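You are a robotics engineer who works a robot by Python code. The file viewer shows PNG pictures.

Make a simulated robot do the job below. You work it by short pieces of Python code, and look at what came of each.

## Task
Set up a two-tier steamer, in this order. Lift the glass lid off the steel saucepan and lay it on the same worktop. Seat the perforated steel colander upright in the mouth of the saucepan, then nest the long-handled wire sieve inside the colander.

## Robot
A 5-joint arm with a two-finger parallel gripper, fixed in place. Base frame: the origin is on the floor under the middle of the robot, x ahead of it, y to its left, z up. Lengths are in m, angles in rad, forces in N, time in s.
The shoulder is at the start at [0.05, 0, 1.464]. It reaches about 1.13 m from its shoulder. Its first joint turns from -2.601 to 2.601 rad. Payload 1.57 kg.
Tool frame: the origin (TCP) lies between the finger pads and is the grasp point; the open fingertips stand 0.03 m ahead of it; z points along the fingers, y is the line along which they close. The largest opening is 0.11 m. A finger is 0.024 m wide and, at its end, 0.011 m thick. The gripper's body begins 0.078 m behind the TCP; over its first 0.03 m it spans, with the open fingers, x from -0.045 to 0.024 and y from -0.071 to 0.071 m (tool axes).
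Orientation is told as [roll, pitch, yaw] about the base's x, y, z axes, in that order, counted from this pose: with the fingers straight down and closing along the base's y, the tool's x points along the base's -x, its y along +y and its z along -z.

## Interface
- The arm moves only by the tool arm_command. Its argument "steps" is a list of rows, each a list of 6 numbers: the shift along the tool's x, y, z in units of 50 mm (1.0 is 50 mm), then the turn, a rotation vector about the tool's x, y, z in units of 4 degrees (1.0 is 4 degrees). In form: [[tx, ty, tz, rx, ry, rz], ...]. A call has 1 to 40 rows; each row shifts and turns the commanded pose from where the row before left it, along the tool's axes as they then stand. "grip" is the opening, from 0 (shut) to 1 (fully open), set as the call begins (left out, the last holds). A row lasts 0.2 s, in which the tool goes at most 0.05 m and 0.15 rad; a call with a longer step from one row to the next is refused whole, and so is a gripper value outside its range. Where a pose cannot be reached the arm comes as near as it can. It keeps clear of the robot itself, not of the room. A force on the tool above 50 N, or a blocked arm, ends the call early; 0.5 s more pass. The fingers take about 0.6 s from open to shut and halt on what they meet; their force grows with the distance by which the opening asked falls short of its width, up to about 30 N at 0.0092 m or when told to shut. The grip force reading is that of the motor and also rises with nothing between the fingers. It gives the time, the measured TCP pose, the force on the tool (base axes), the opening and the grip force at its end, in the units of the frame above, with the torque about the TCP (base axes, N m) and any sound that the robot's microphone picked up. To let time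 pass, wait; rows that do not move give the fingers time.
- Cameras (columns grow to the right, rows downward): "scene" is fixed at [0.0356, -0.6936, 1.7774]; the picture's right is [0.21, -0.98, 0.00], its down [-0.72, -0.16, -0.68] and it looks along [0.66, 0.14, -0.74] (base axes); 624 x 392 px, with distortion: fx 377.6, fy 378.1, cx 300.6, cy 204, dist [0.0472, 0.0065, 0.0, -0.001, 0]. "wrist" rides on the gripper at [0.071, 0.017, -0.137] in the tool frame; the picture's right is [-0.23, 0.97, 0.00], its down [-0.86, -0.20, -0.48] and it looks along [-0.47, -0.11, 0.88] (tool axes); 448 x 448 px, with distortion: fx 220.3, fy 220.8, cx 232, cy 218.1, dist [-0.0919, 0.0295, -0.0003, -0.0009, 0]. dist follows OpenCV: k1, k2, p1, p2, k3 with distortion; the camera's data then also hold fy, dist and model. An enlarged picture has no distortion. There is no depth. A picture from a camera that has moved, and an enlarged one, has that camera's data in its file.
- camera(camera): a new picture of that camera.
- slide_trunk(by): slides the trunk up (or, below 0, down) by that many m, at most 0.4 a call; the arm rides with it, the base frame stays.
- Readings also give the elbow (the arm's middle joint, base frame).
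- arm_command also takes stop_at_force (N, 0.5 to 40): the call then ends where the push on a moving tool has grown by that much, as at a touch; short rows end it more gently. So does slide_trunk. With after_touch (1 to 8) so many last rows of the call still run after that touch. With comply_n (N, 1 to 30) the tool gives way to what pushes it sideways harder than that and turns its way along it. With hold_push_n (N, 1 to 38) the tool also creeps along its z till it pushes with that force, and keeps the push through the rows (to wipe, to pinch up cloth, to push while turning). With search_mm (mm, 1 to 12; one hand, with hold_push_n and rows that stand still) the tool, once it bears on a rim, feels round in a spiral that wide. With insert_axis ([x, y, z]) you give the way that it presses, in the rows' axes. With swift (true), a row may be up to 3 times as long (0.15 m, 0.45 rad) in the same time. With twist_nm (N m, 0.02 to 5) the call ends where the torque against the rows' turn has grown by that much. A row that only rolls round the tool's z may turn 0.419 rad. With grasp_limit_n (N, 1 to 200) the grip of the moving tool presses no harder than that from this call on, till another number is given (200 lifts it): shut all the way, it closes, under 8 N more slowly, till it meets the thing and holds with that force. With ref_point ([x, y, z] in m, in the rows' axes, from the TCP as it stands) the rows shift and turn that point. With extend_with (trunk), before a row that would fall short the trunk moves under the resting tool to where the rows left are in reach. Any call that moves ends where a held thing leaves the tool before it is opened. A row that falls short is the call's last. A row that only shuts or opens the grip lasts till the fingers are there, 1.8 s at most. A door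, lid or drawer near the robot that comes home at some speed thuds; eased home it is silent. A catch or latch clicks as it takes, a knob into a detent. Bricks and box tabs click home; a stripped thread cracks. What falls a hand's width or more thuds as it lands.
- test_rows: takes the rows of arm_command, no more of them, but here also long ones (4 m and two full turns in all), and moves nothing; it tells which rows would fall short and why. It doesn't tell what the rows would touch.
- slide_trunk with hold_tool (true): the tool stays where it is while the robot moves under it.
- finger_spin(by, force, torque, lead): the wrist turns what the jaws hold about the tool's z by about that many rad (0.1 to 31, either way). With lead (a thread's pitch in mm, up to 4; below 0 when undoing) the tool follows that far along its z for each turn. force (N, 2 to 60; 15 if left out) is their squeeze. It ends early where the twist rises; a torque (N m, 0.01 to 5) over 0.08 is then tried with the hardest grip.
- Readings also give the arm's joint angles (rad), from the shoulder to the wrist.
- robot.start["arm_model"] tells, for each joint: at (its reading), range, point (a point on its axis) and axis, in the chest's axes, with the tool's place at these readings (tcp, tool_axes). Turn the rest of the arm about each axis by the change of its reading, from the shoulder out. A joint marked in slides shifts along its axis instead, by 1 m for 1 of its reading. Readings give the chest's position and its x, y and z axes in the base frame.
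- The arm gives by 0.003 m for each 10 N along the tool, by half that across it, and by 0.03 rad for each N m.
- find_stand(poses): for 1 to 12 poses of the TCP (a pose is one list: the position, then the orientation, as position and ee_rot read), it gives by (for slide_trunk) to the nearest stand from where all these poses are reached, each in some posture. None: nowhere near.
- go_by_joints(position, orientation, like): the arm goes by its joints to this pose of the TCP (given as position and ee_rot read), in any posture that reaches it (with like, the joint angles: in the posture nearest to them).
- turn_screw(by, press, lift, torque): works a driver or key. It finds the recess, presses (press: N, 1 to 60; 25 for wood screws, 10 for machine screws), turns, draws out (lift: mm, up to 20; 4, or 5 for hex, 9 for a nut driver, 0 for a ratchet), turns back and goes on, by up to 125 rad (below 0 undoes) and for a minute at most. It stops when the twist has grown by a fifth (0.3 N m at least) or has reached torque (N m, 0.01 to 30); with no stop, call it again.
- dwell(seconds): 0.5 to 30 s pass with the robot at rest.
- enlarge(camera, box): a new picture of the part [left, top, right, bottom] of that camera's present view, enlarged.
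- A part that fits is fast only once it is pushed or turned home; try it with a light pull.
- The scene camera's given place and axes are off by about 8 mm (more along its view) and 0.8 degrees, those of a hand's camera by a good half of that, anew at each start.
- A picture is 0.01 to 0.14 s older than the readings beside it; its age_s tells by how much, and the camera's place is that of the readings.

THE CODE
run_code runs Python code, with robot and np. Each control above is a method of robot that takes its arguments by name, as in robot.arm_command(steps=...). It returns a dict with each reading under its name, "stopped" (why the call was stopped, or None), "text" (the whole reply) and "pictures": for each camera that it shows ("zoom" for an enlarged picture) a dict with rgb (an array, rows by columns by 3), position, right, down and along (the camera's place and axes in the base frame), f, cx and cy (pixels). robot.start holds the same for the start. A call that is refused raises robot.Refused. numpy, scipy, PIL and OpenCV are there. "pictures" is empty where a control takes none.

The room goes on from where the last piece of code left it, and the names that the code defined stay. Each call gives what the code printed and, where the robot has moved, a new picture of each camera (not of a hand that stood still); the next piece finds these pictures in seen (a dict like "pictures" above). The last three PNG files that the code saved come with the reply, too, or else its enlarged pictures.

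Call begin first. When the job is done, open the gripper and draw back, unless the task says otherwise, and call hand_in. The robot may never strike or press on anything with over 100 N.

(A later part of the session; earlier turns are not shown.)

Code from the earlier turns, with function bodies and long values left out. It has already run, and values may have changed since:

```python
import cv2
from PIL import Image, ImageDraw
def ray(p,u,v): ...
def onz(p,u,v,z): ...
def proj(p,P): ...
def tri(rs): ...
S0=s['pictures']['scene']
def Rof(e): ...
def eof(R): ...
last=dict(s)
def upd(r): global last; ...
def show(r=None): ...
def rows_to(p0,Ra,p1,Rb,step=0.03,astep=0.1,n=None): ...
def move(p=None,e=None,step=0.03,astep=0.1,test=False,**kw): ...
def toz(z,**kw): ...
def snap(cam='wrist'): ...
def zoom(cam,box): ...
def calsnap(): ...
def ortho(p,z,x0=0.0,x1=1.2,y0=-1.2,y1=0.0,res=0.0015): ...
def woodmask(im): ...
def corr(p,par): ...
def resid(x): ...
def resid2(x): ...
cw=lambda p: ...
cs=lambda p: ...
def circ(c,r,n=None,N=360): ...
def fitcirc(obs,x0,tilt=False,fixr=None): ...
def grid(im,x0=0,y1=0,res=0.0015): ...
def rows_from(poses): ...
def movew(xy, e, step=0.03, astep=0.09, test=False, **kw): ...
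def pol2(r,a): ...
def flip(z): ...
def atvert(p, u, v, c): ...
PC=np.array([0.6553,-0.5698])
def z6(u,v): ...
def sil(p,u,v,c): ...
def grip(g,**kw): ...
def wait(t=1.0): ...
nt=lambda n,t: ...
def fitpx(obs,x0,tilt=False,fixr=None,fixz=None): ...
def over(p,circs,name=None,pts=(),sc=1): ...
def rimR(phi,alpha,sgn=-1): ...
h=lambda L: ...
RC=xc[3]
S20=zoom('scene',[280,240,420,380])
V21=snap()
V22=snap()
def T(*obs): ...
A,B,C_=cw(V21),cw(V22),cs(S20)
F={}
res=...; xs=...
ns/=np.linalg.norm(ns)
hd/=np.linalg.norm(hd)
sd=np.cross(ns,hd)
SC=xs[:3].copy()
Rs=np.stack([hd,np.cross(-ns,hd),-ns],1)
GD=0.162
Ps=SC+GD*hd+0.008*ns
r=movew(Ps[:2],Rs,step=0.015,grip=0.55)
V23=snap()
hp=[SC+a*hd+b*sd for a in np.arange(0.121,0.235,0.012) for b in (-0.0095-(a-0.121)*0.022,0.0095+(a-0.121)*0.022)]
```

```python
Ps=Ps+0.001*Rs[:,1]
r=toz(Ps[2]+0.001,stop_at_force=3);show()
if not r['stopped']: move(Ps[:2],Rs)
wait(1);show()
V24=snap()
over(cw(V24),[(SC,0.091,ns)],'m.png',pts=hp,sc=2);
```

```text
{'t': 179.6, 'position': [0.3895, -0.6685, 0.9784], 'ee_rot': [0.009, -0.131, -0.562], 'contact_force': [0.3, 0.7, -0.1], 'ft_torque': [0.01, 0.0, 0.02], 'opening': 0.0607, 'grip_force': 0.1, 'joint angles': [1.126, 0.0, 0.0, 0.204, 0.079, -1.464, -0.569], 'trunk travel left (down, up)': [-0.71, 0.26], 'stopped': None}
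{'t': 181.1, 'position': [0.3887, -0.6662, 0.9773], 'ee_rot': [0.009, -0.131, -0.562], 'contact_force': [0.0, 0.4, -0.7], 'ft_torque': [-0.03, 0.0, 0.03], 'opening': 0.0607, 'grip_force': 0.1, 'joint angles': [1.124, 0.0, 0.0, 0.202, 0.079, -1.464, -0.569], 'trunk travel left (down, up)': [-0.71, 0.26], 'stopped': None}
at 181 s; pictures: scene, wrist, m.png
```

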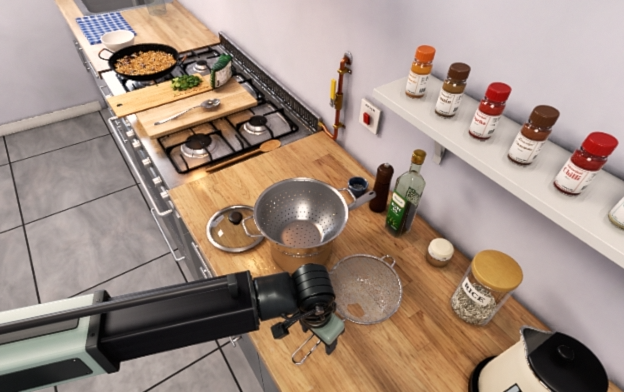

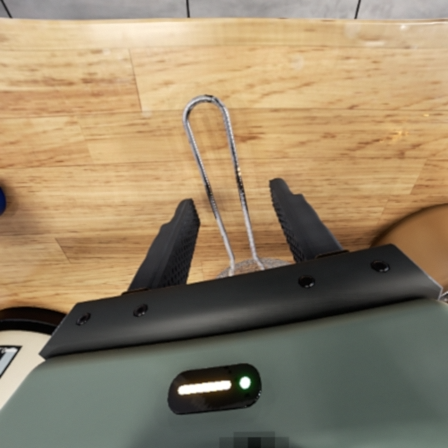

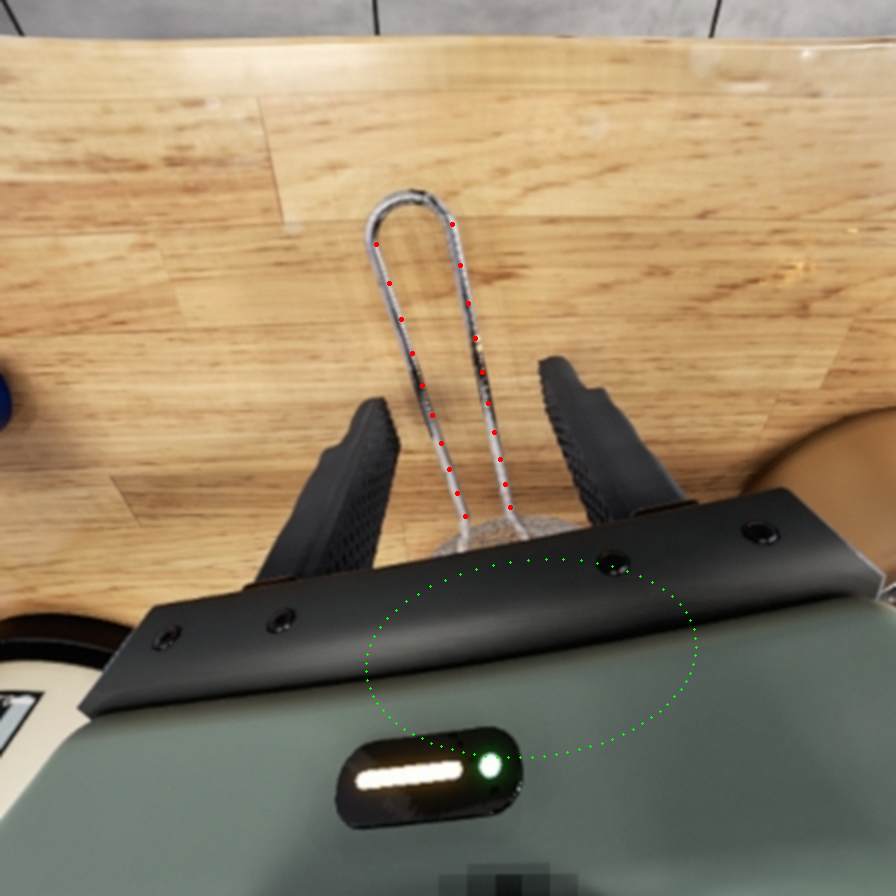

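```python
grip(0.3);grip(0.0);wait(0.8);show()
P25=np.array(last['position']);R25=Rof(last['ee_rot'])
sin_=R25.T@(SC-P25);nin=R25.T@ns;hin=R25.T@hd
toz(P25[2]+0.025,stop_at_force=10);wait(1);show()
def sv():
    P=np.array(last['position']);R=Rof(last['ee_rot']);return P+R@sin_,R@nin,R@hin
S26=zoom('scene',[280,225,420,365]);c,n_,h_=sv()
over(cs(S26),[(c,0.091,n_)],'m.png',pts=[c+0.2395*h_,c-0.1115*h_],sc=2);
```

```text
{'t': 183.5, 'position': [0.3897, -0.6667, 0.9789], 'ee_rot': [0.015, -0.126, -0.562], 'contact_force': [0.7, 0.5, 0.2], 'ft_torque': [0.01, -0.05, -0.02], 'opening': 0.0254, 'grip_force': 30.0, 'joint angles': [1.124, 0.0, 0.0, 0.204, 0.08, -1.473, -0.567], 'trunk travel left (down, up)': [-0.71, 0.26], 'stopped': None}
{'t': 186.5, 'position': [0.3873, -0.6667, 1.0036], 'ee_rot': [0.015, -0.128, -0.562], 'contact_force': [0.2, -0.5, -0.6], 'ft_torque': [0.12, 0.14, 0.03], 'opening': 0.0254, 'grip_force': 29.8, 'joint angles': [1.126, 0.0, 0.0, 0.204, 0.08, -1.471, -0.569], 'trunk travel left (down, up)': [-0.735, 0.235], 'stopped': None}
at 187 s; pictures: scene, wrist, m.png
```

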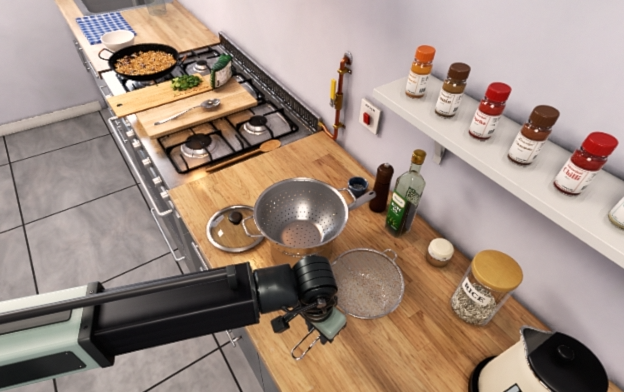

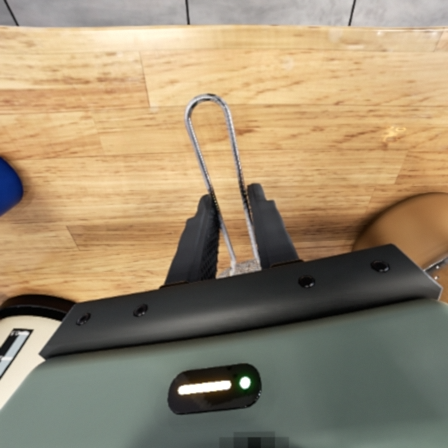

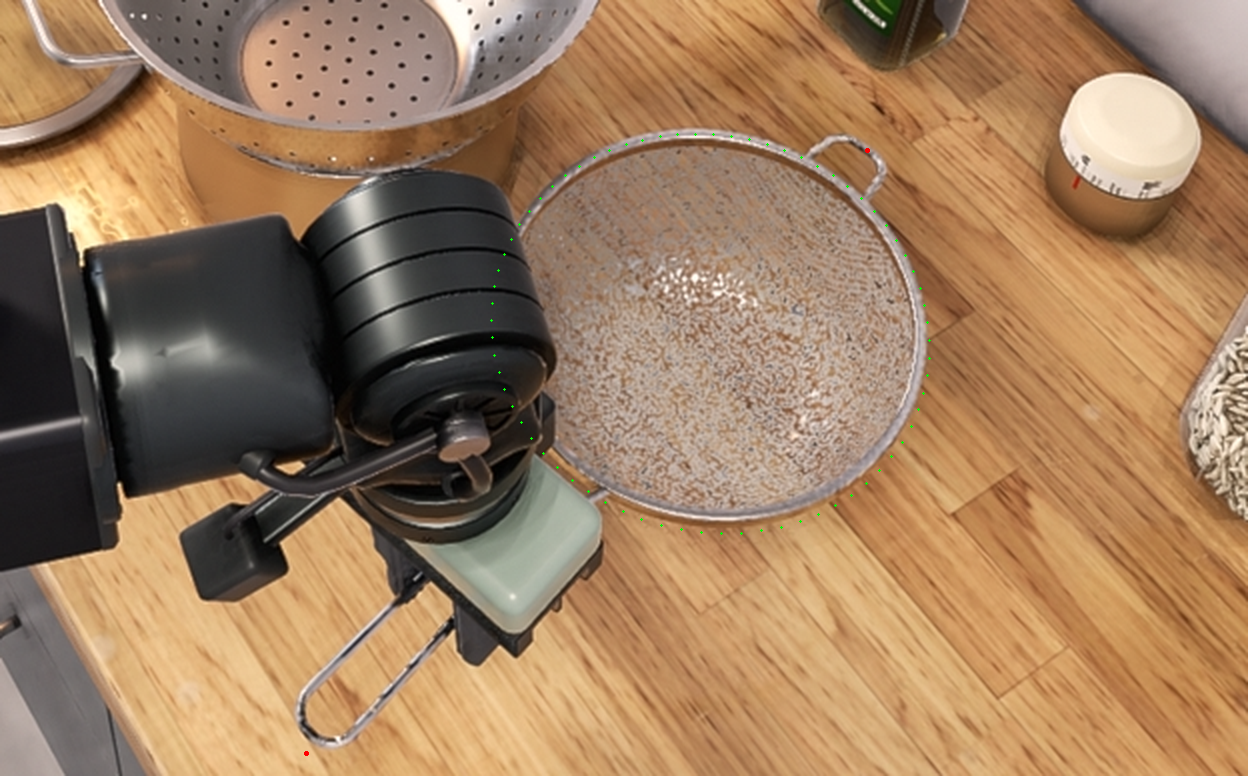

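```python
P=np.array(last['position'])
move(P[:2]+0.018*np.array([-0.58,-0.82]),step=0.006);show()
for z in (1.06,1.12,1.17,1.215): toz(z)
wait(0.5);show()
# level: tool orientation in which the sieve's normal is vertical
def Rsieve(az,tilt=0.0):
    h0=np.array([np.cos(az),np.sin(az),0]);zz=np.array([0,0,1.])
    hW=np.cos(tilt)*h0+np.sin(tilt)*zz;nW=np.cos(tilt)*zz-np.sin(tilt)*h0   # tilt>0: handle up
    return np.stack([hW,np.cross(nW,hW),nW],1)@np.stack([hin,np.cross(nin,hin),nin],1).T
P=np.array(last['position'])
movew(P[:2],Rsieve(2.576),step=0.008,astep=0.03);wait(1);show();print(sv())
S27=zoom('scene',[260,170,440,350]);c,n_,h_=sv()
over(cs(S27),[(c,0.091,n_),([*PC,1.082],RC)],'m.png',pts=[c+0.2395*h_,c-0.1115*h_],sc=2);
```

```text
{'t': 187.7, 'position': [0.3788, -0.6805, 1.0037], 'ee_rot': [0.015, -0.128, -0.562], 'contact_force': [-0.4, 0.4, -1.8], 'ft_torque': [0.12, 0.11, 0.01], 'opening': 0.0254, 'grip_force': 29.8, 'joint angles': [1.147, 0.0, 0.0, 0.213, 0.084, -1.473, -0.59], 'trunk travel left (down, up)': [-0.735, 0.235], 'stopped': None}
{'t': 192.8, 'position': [0.3798, -0.6816, 1.2131], 'ee_rot': [0.015, -0.128, -0.562], 'contact_force': [-0.4, -0.3, -1.0], 'ft_torque': [0.11, 0.14, 0.0], 'opening': 0.0254, 'grip_force': 29.5, 'joint angles': [1.147, 0.0, 0.0, 0.213, 0.084, -1.473, -0.59], 'trunk travel left (down, up)': [-0.945, 0.025], 'stopped': None}
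{'t': 195.8, 'position': [0.3787, -0.6804, 1.2127], 'ee_rot': [0.004, 0.004, -0.569], 'contact_force': [0.2, -0.5, -0.8], 'ft_torque': [0.08, 0.15, 0.01], 'opening': 0.0254, 'grip_force': 30.1, 'joint angles': [1.121, 0.0, 0.0, 0.236, 0.0, -1.576, -0.553], 'trunk travel left (down, up)': [-0.945, 0.025], 'stopped': None}
(array([ 0.5135, -0.769 ,  1.2039]), array([0.0013, 0.0013, 1.    ]), array([-0.8406,  0.5416,  0.0004]))
at 196 s; pictures: scene, wrist, m.png
```

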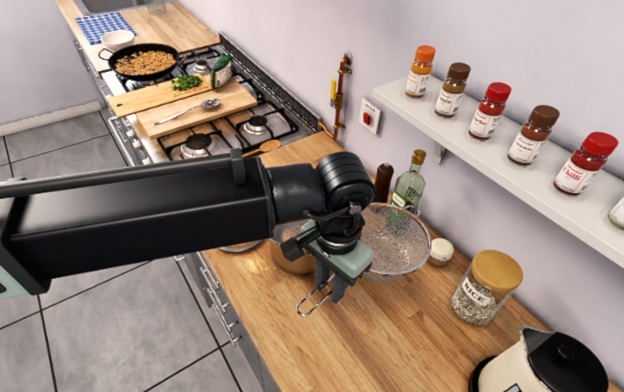

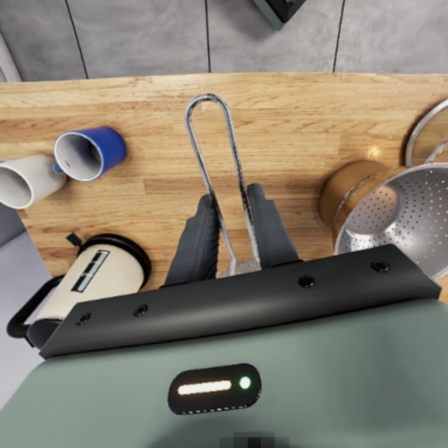

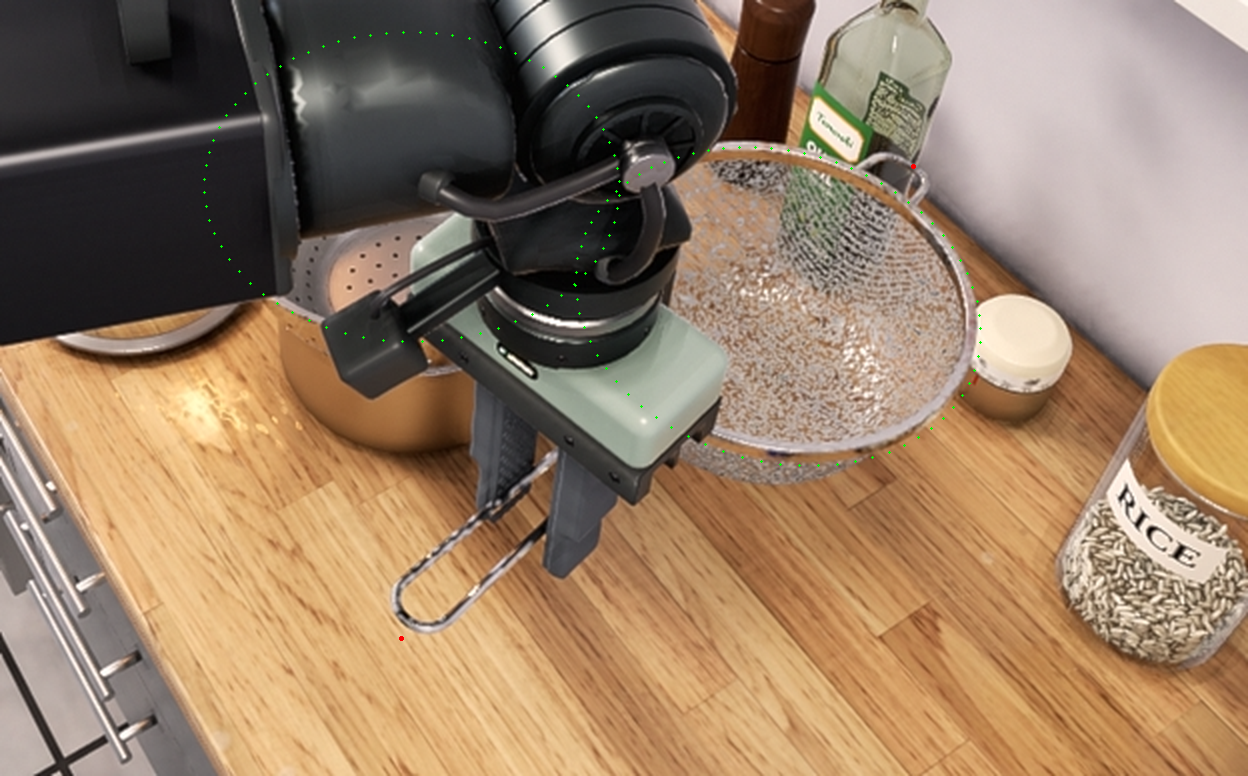

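```python
AZ=np.radians(186);h0=np.array([np.cos(AZ),np.sin(AZ)])
Rp=Rsieve(AZ)
ctar=PC-0.011*h0
tgt=ctar-(Rp@sin_)[:2];print(tgt)
move(tgt,Rp,test=True)
move(tgt,Rp,step=0.008,astep=0.03);wait(1);move(tgt,Rp);wait(0.5);show();print(sv())
V28=snap();S28=zoom('scene',[220,110,390,290]);c,n_,h_=sv()
over(cs(S28),[(c,0.090,n_),([*PC,1.082],RC)],'m.png',pts=[c+0.2395*h_,c-0.1115*h_],sc=2);
```

```text
[ 0.5057 -0.5841]
every row is in reach
{'t': 202.6, 'position': [0.5065, -0.5849, 1.2127], 'ee_rot': [0.002, 0.001, 0.111], 'contact_force': [-0.2, -0.2, -0.7], 'ft_torque': [0.02, 0.16, 0.01], 'opening': 0.0254, 'grip_force': 30.5, 'joint angles': [0.908, 0.0, 0.0, 0.222, -0.002, -1.573, -1.019], 'trunk travel left (down, up)': [-0.945, 0.025], 'stopped': None}
(array([ 0.6671, -0.569 ,  1.2044]), array([-0.003 ,  0.0035,  1.    ]), array([-0.9942, -0.1074, -0.0026]))
at 203 s; pictures: scene, wrist, m.png
```

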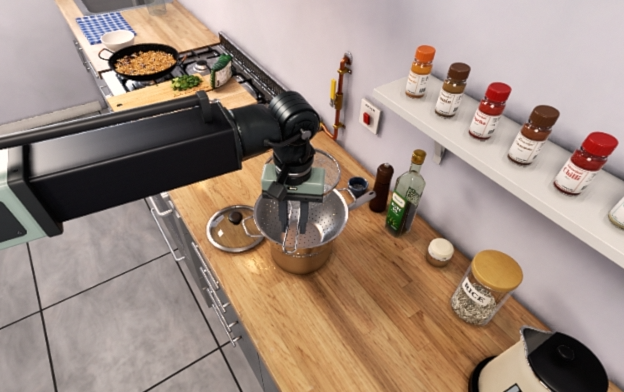

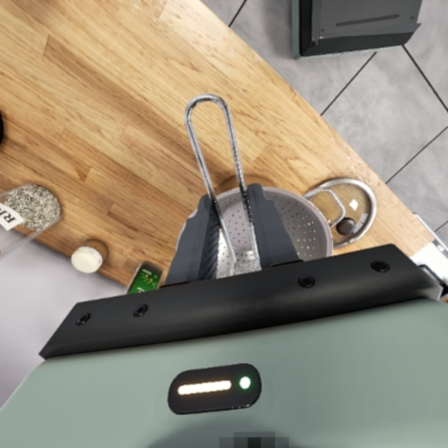

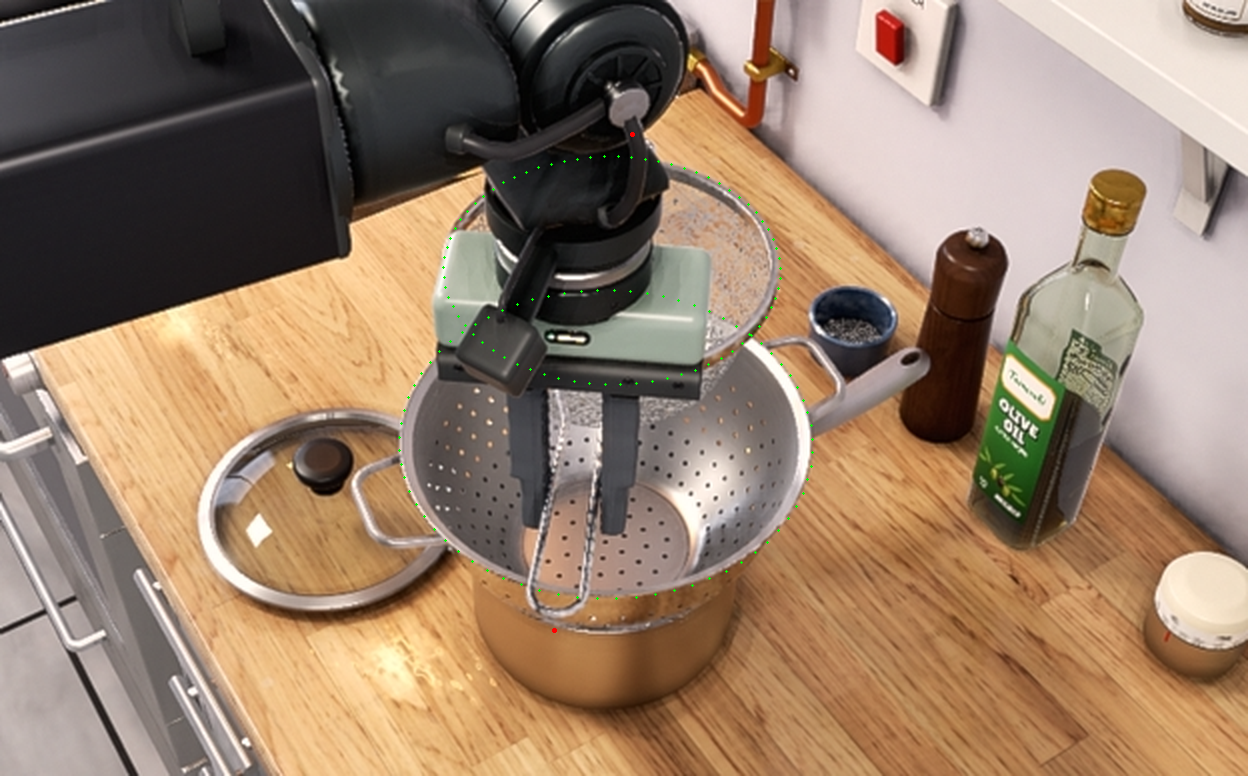

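```python
r=toz(1.16);r=toz(1.108,stop_at_force=2.5);wait(1);show();print(r['stopped'],sv())
V29=snap();S29=zoom('scene',[235,150,375,290]);c,n_,h_=sv()
over(cs(S29),[(c,0.090,n_),([*PC,1.082],RC)],'m.png',pts=[c+0.2395*h_,c-0.1115*h_],sc=2);
```

```text
{'t': 208.4, 'position': [0.5056, -0.5834, 1.1075], 'ee_rot': [0.002, 0.001, 0.111], 'contact_force': [0.6, 0.7, -1.4], 'ft_torque': [0.02, 0.17, 0.02], 'opening': 0.0254, 'grip_force': 30.1, 'joint angles': [0.908, 0.0, 0.0, 0.222, 0.0, -1.573, -1.019], 'trunk travel left (down, up)': [-0.841, 0.129], 'stopped': None}
None (array([ 0.6662, -0.5675,  1.0992]), array([-0.003 ,  0.0035,  1.    ]), array([-0.9942, -0.1074, -0.0026]))
at 208 s; pictures: scene, wrist, m.png
```

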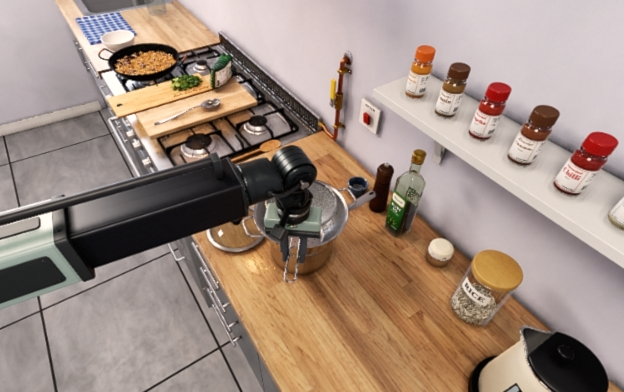

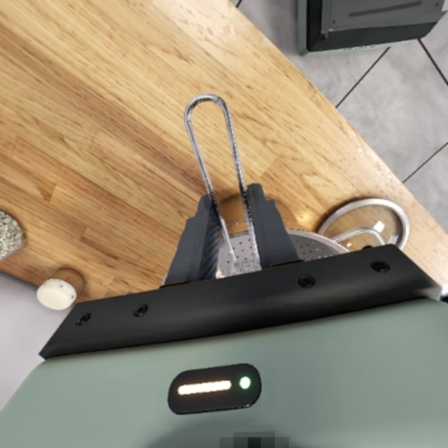

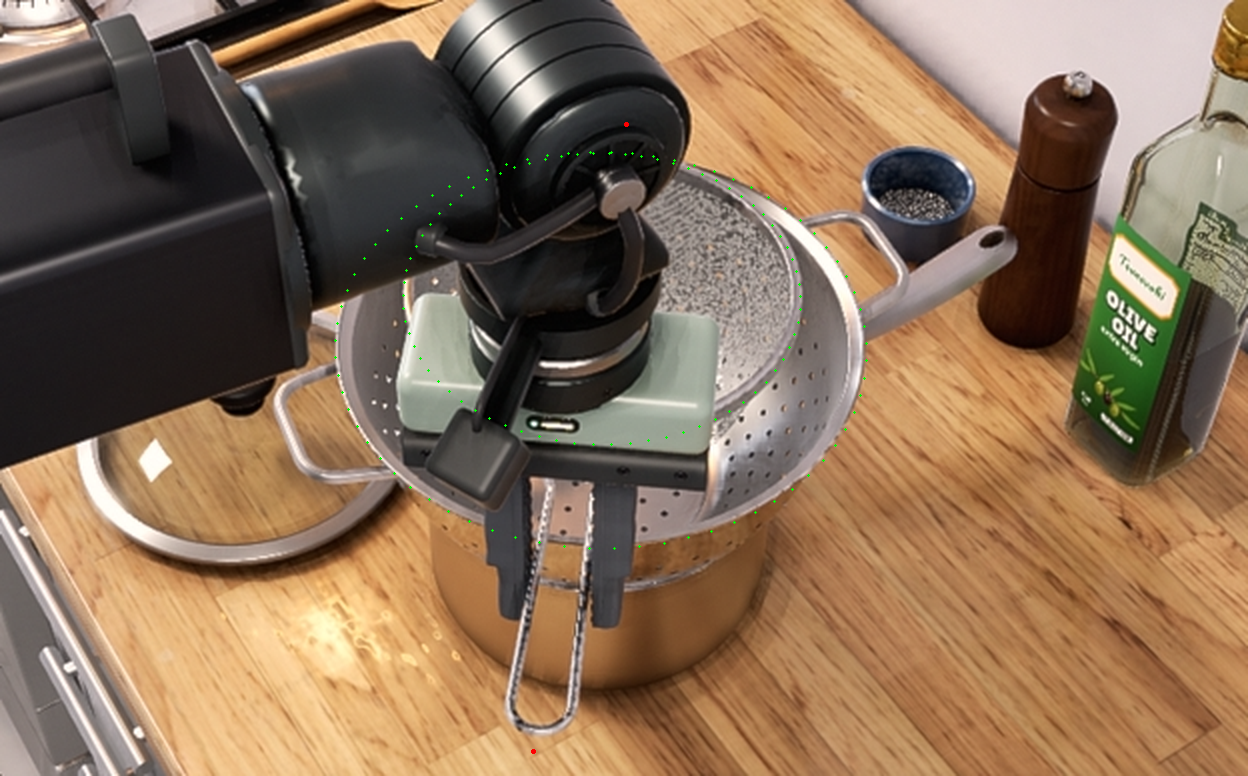

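```python
def meanft(n=4):
    T_=[];F_=[]
    for i in range(n):
        wait(0.5);T_.append(last['ft_torque']);F_.append(last['contact_force'])
    return np.mean(F_,0),np.mean(T_,0)
F0,T0=meanft();print(F0,T0)
upd(robot.slide_trunk(by=-0.006))
for i in range(14):
    upd(robot.slide_trunk(by=-0.0015));Fm,Tm=meanft(3);print(last['position'],last['ee_rot'],Fm,Tm)
    if Fm[2]-F0[2]>1.2 or Tm[1]<0.04: break
print(sv())
S30=zoom('scene',[235,150,375,290])
```

```text
[ 0.3    1.    -1.425] [-0.03    0.1625  0.0075]
[0.5066, -0.5844, 1.1009] [0.002, 0.001, 0.111] [ 0.4667 -0.2667 -1.9667] [-0.0133  0.1433 -0.0067]
[0.5074, -0.5844, 1.0991] [0.002, 0.001, 0.111] [ 0.0667  0.     -1.2333] [-0.0267  0.1467  0.0067]
[0.5074, -0.5842, 1.0986] [0.002, 0.001, 0.111] [-0.3333 -0.2333 -1.4667] [-0.0267  0.1633  0.01  ]
[0.5079, -0.5847, 1.0954] [0.002, 0.001, 0.111] [ 0.2    -0.1667 -1.1   ] [-0.0267  0.1733  0.0033]
[0.5081, -0.5855, 1.0951] [0.001, -0.001, 0.113] [-0.5    -0.2333 -1.3667] [0.     0.0667 0.0033]
[0.5065, -0.585, 1.0932] [0.0, -0.002, 0.114] [-0.1667  0.4333 -0.5   ] [ 0.     -0.1033  0.0067]
(array([ 0.667 , -0.5687,  1.0853]), array([-0.0062,  0.0051,  1.    ]), array([-0.9939, -0.1104, -0.0056]))
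at 224 s; pictures: scene, wrist, 282_zoom.png
```

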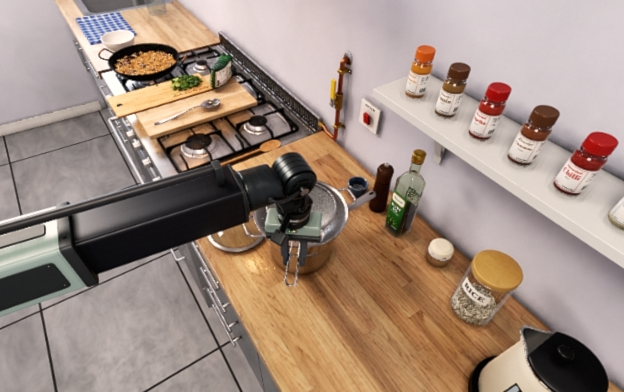

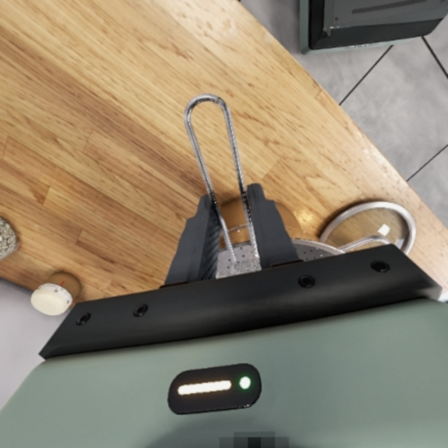

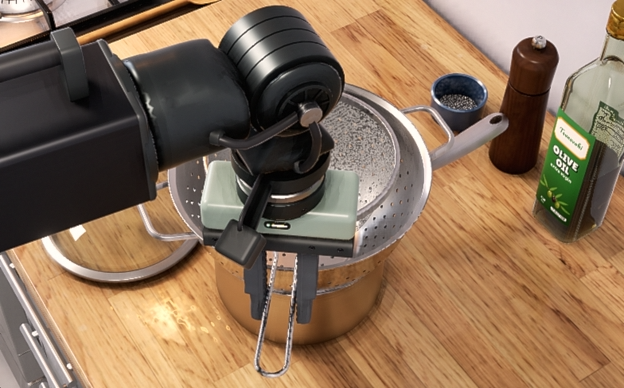

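```python
for i in range(4):
    # tool +y rotation sign chosen so that the hook end rises relative to the hand
    upd(robot.arm_command(steps=[[0,0,0,0,-0.5/4,0]]));c,n_,h_=sv()
    upd(robot.slide_trunk(by=-0.0015));Fm,Tm=meanft(3);c,n_,h_=sv()
    print(last['position'],last['ee_rot'],Fm,Tm,'hook z',(c-0.1115*h_)[2],'handle z',(c+0.133*h_)[2])
    if Fm[2]>0.1 or Tm[1]<-0.2: break
```

```text
[0.5073, -0.5849, 1.0918] [0.006, -0.011, 0.109] [-0.1667  0.5333 -0.7   ] [-0.0033 -0.1567  0.0933] hook z 1.087014491638883 handle z 1.0834459452304983
[0.5062, -0.5849, 1.09] [0.006, -0.015, 0.107] [ 0.1333 -0.7667  0.    ] [-0.0133  0.0533  0.0067] hook z 1.0863061322679026 handle z 1.0817597267382806
[0.5067, -0.5862, 1.0888] [0.004, -0.025, 0.105] [-0.3  0.1 -0.3] [-0.0133  0.15   -0.0233] hook z 1.0878401864936709 handle z 1.080847840692312
[0.5067, -0.5841, 1.0872] [0.004, -0.033, 0.106] [-0.5     0.3333 -0.0667] [0.     0.1167 0.0067] hook z 1.0884237254901445 handle z 1.07947643539995
at 234 s; pictures: scene, wrist
```

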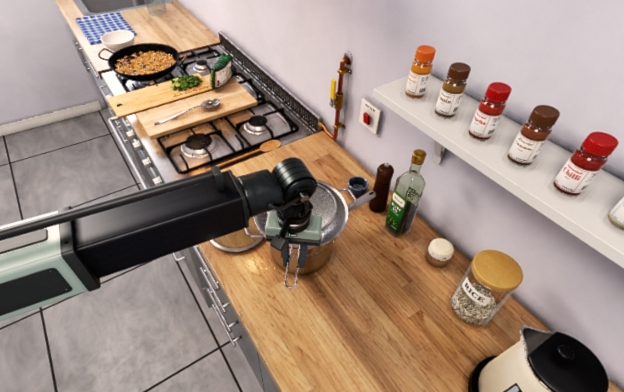

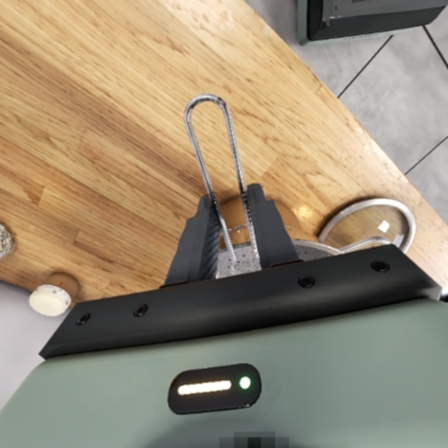

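```python
grip(0.27);wait(0.6);show();grip(0.55);wait(0.8);show()
r=toz(1.14,stop_at_force=2.5);print(r['stopped'])
toz(1.225)
movew((0.64,-0.55),[0,0,-0.75],grip=1.0,step=0.015);wait(1);show()
V31=snap();Z31=zoom('wrist',[110,60,350,300]);S31=zoom('scene',[235,160,375,300])
over(cw(Z31),[([*PC,1.082],RC)],'m.png',sc=2);
Image.fromarray(S31['rgb']).resize((1248,784),Image.LANCZOS).save('m2.png')
```

```text
{'t': 235.8, 'position': [0.5059, -0.5851, 1.0872], 'ee_rot': [0.004, -0.033, 0.106], 'contact_force': [0.0, -1.0, 0.8], 'ft_torque': [0.01, 0.02, -0.03], 'opening': 0.0292, 'grip_force': 0.1, 'joint angles': [0.918, 0.0, 0.0, 0.218, 0.03, -1.559, -1.025], 'trunk travel left (down, up)': [-0.82, 0.15], 'stopped': None}
{'t': 237.3, 'position': [0.5059, -0.5851, 1.0875], 'ee_rot': [0.004, -0.033, 0.106], 'contact_force': [-0.2, -0.1, 0.1], 'ft_torque': [-0.01, 0.0, 0.01], 'opening': 0.0606, 'grip_force': 0.0, 'joint angles': [0.918, 0.0, 0.0, 0.218, 0.03, -1.559, -1.025], 'trunk travel left (down, up)': [-0.82, 0.15], 'stopped': None}
None
{'t': 246.3, 'position': [0.6407, -0.5478, 1.224], 'ee_rot': [0.006, -0.001, -0.748], 'contact_force': [0.5, -0.3, -0.3], 'ft_torque': [-0.04, 0.02, 0.0], 'opening': 0.11, 'grip_force': 0.0, 'joint angles': [0.75, 0.0, 0.0, 0.286, 0.005, -1.571, -0.003], 'trunk travel left (down, up)': [-0.957, 0.013], 'stopped': None}
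at 246 s; pictures: scene, wrist, m.png, m2.png
```

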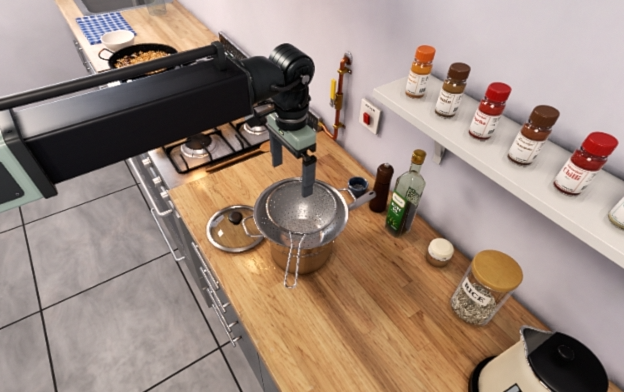

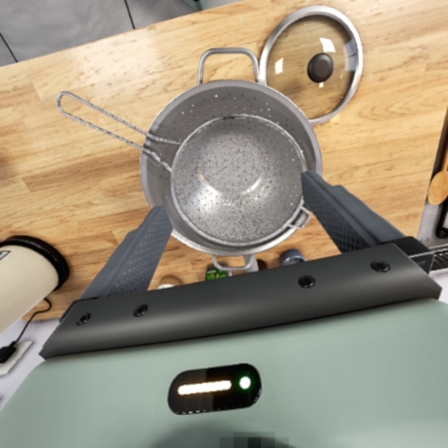

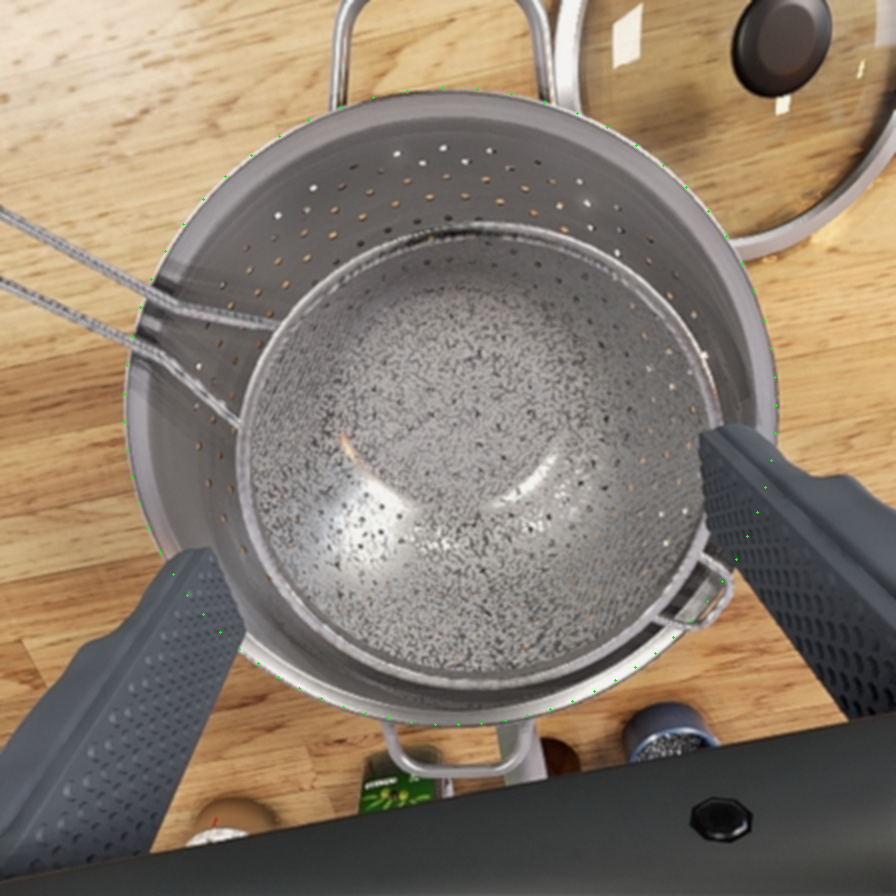

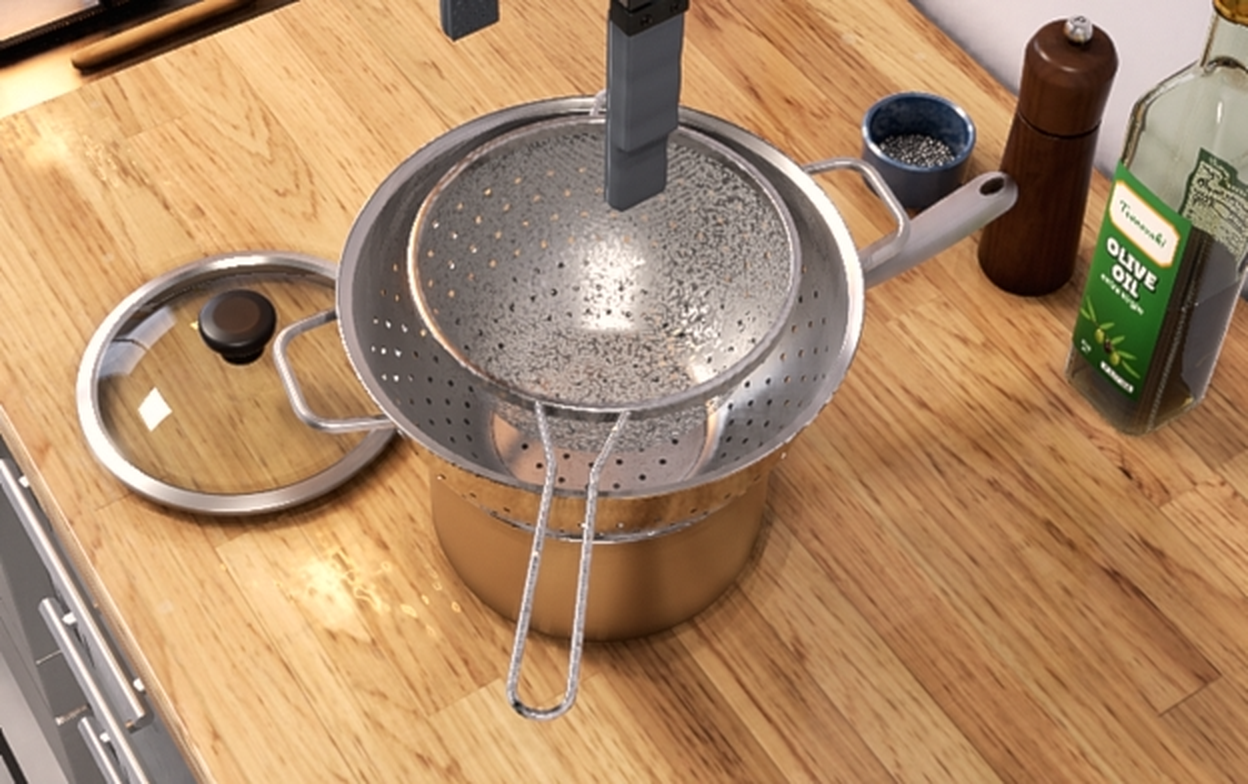

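```python
movew(pol2(0.70,-0.62),[0,-0.80,-0.62],step=0.02);wait(0.5)
toz(1.17);wait(0.5);show()
V32=snap();Z32=zoom('wrist',[70,80,290,300]);Sa=zoom('scene',[235,160,375,300])
wait(25)
Sb=zoom('scene',[235,160,375,300])
ga=cv2.cvtColor(Sa['rgb'],cv2.COLOR_RGB2GRAY).astype(float);gb=cv2.cvtColor(Sb['rgb'],cv2.COLOR_RGB2GRAY).astype(float)
print('diff',np.percentile(np.abs(cv2.GaussianBlur(ga-gb,(0,0),1.5)),[50,99,99.9]))
Image.fromarray(flip(Z32)).resize((896,896),Image.LANCZOS).save('m.png')
Image.fromarray(Sb['rgb']).resize((1248,784),Image.LANCZOS).save('m2.png')
```

```text
{'t': 254.2, 'position': [0.6182, -0.4097, 1.1703], 'ee_rot': [-0.011, -0.797, -0.616], 'contact_force': [0.8, 0.6, 0.1], 'ft_torque': [-0.01, 0.03, 0.03], 'opening': 0.11, 'grip_force': 0.0, 'joint angles': [0.621, 0.0, 0.0, 0.01, -0.009, -0.773, 0.002], 'trunk travel left (down, up)': [-0.832, 0.138], 'stopped': None}
diff [0.1812 1.0229 3.7039]
at 279 s; pictures: scene, wrist, m.png, m2.png
```

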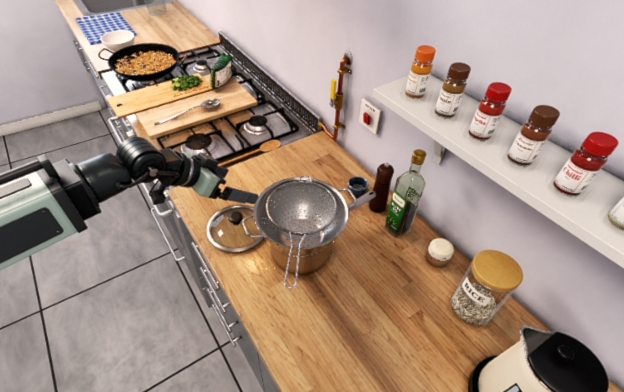

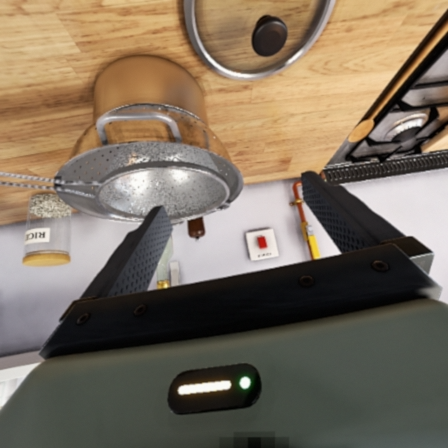

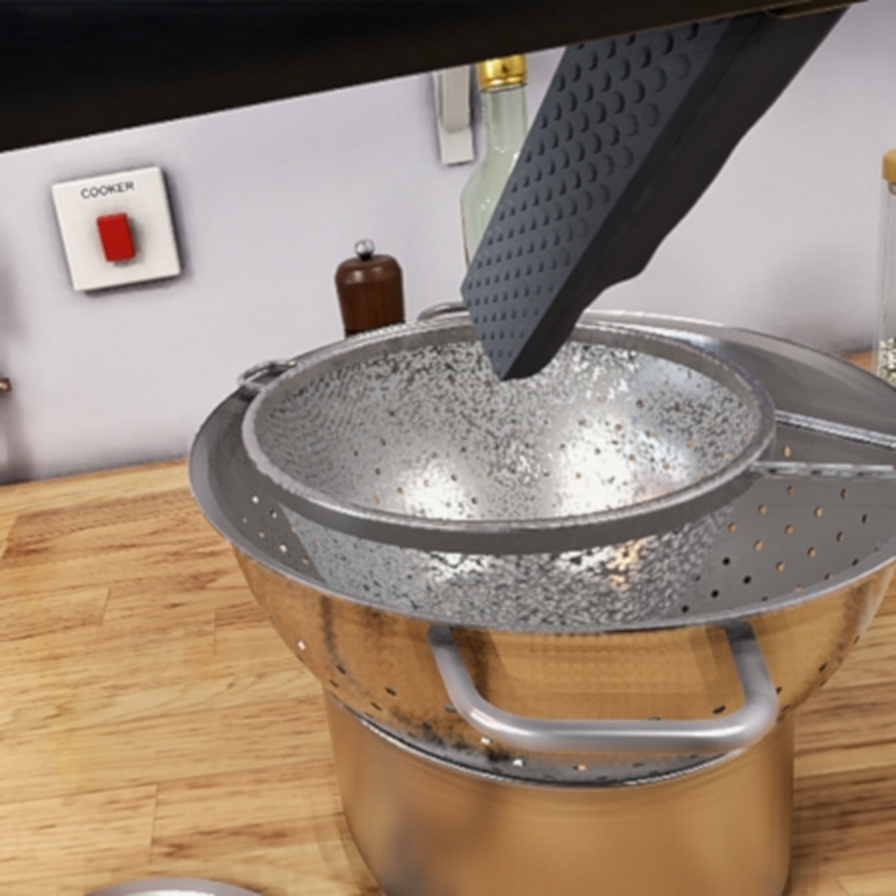

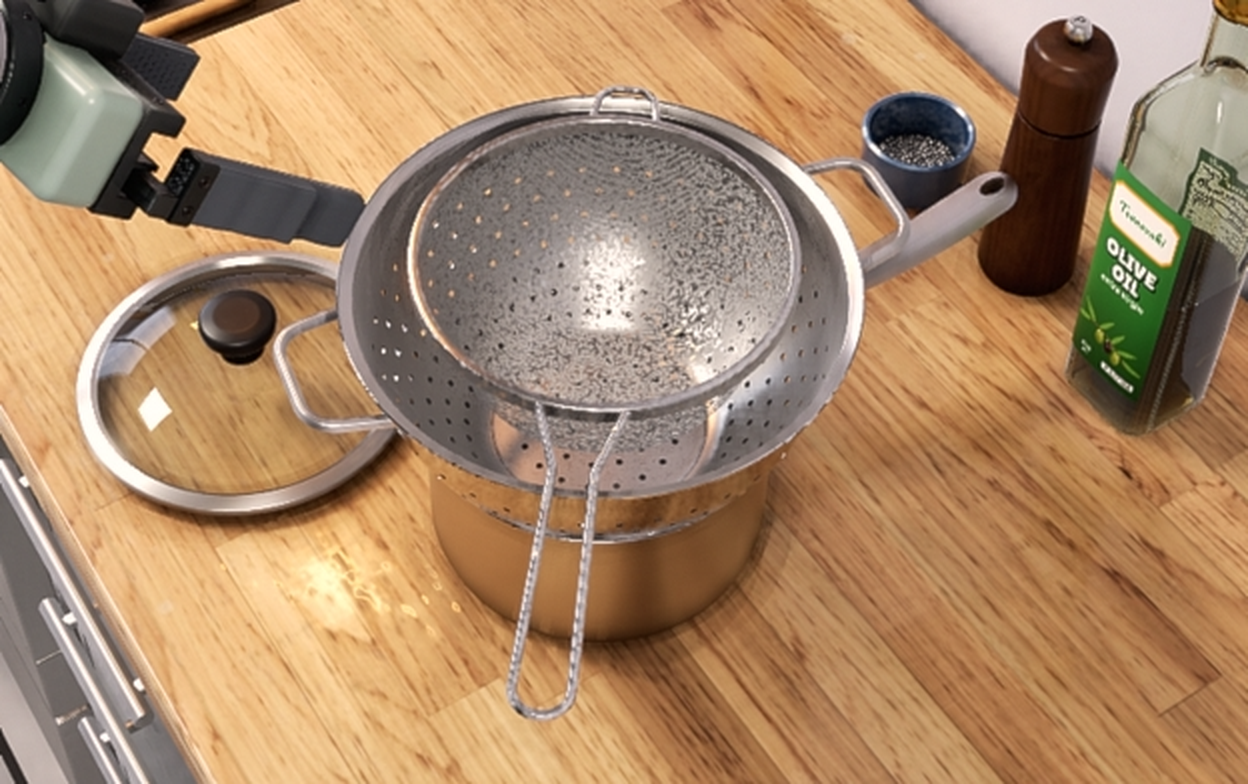

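```python
xc,res=fitpx([(cw(Z31),h([(124,405),(455,88),(778,400),(455,725),(225,177),(687,187),(300,690),(615,681)])),(cw(Z32),[z6(188,470),z6(580,633),z6(350,603),z6(800,605),z6(700,321),z6(850,363)]),(cs(Sb),h([(335,290),(866,295),(520,103),(500,484),(720,477)]))],[*PC,1.082,0.1207],tilt=True)
print('colander',xc,'tilt deg',np.degrees(np.hypot(xc[4],xc[5])),res)
toz(1.30)
movew((0.58,-0.24),[0,0,0],step=0.015);wait(2);show()
Sf=snap('scene')
D=np.abs(cv2.GaussianBlur(Sf['rgb'].astype(float)-S0['rgb'].astype(float),(0,0),1)).max(2)
Image.fromarray(np.vstack([np.hstack([S0['rgb'],Sf['rgb']]),np.hstack([np.dstack([np.clip(D*4,0,255).astype(np.uint8)]*3),zoom('scene',[190,150,400,300])['rgb'][:392,:624] if False else np.zeros((392,624,3),np.uint8)])])).save('m.png')
```

```text
colander [ 0.6541 -0.5696  1.0826  0.1205 -0.0215  0.0067] tilt deg 1.2883637785750988 [-0.2 -0.5  0.8 -0.6 -0.8  0.2 -0.1 -0.8  0.  -0.4 -0.   0.5  0.2  0.9
 -0.   0.1  0.3  0.6  0.5]
{'t': 287.8, 'position': [0.5789, -0.24, 1.2287], 'ee_rot': [0.004, -0.002, 0.005], 'contact_force': [0.3, 0.0, 1.0], 'ft_torque': [-0.03, 0.01, 0.0], 'opening': 0.11, 'grip_force': 0.1, 'joint angles': [0.428, 0.0, 0.0, 0.061, 0.005, -1.571, -0.433], 'trunk travel left (down, up)': [-0.961, 0.009], 'stopped': None}
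at 288 s; pictures: scene, wrist, m.png
```

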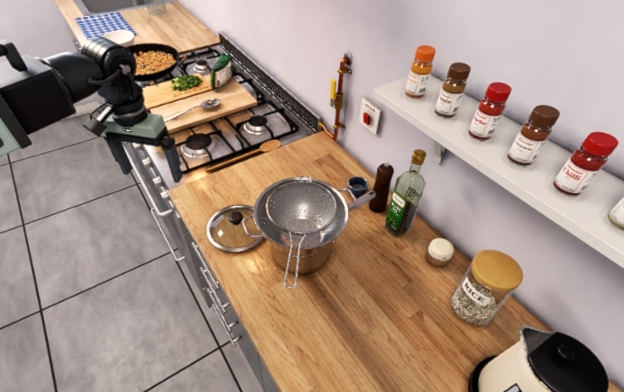

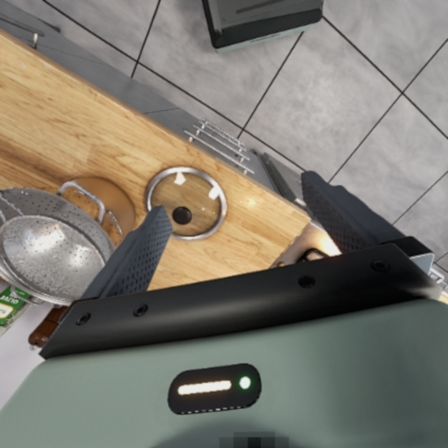

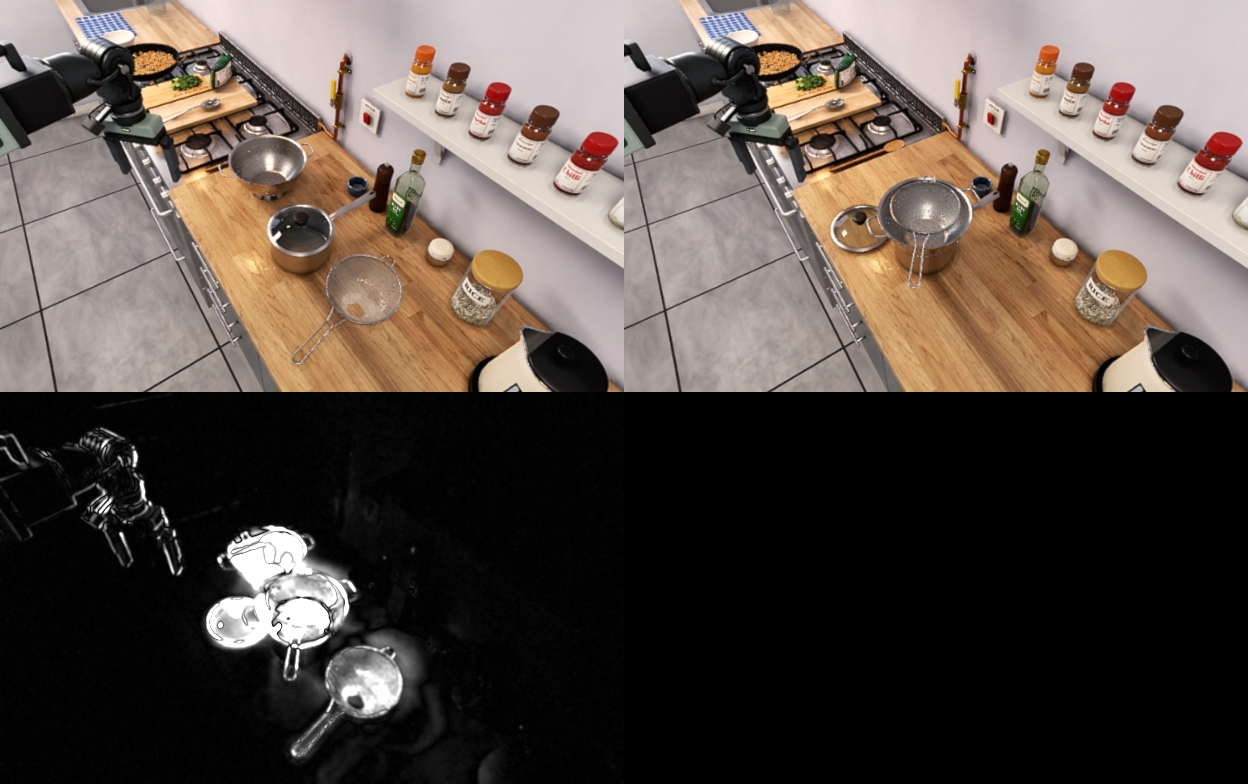

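Request:
hand_in()

```text
Handed in.
```

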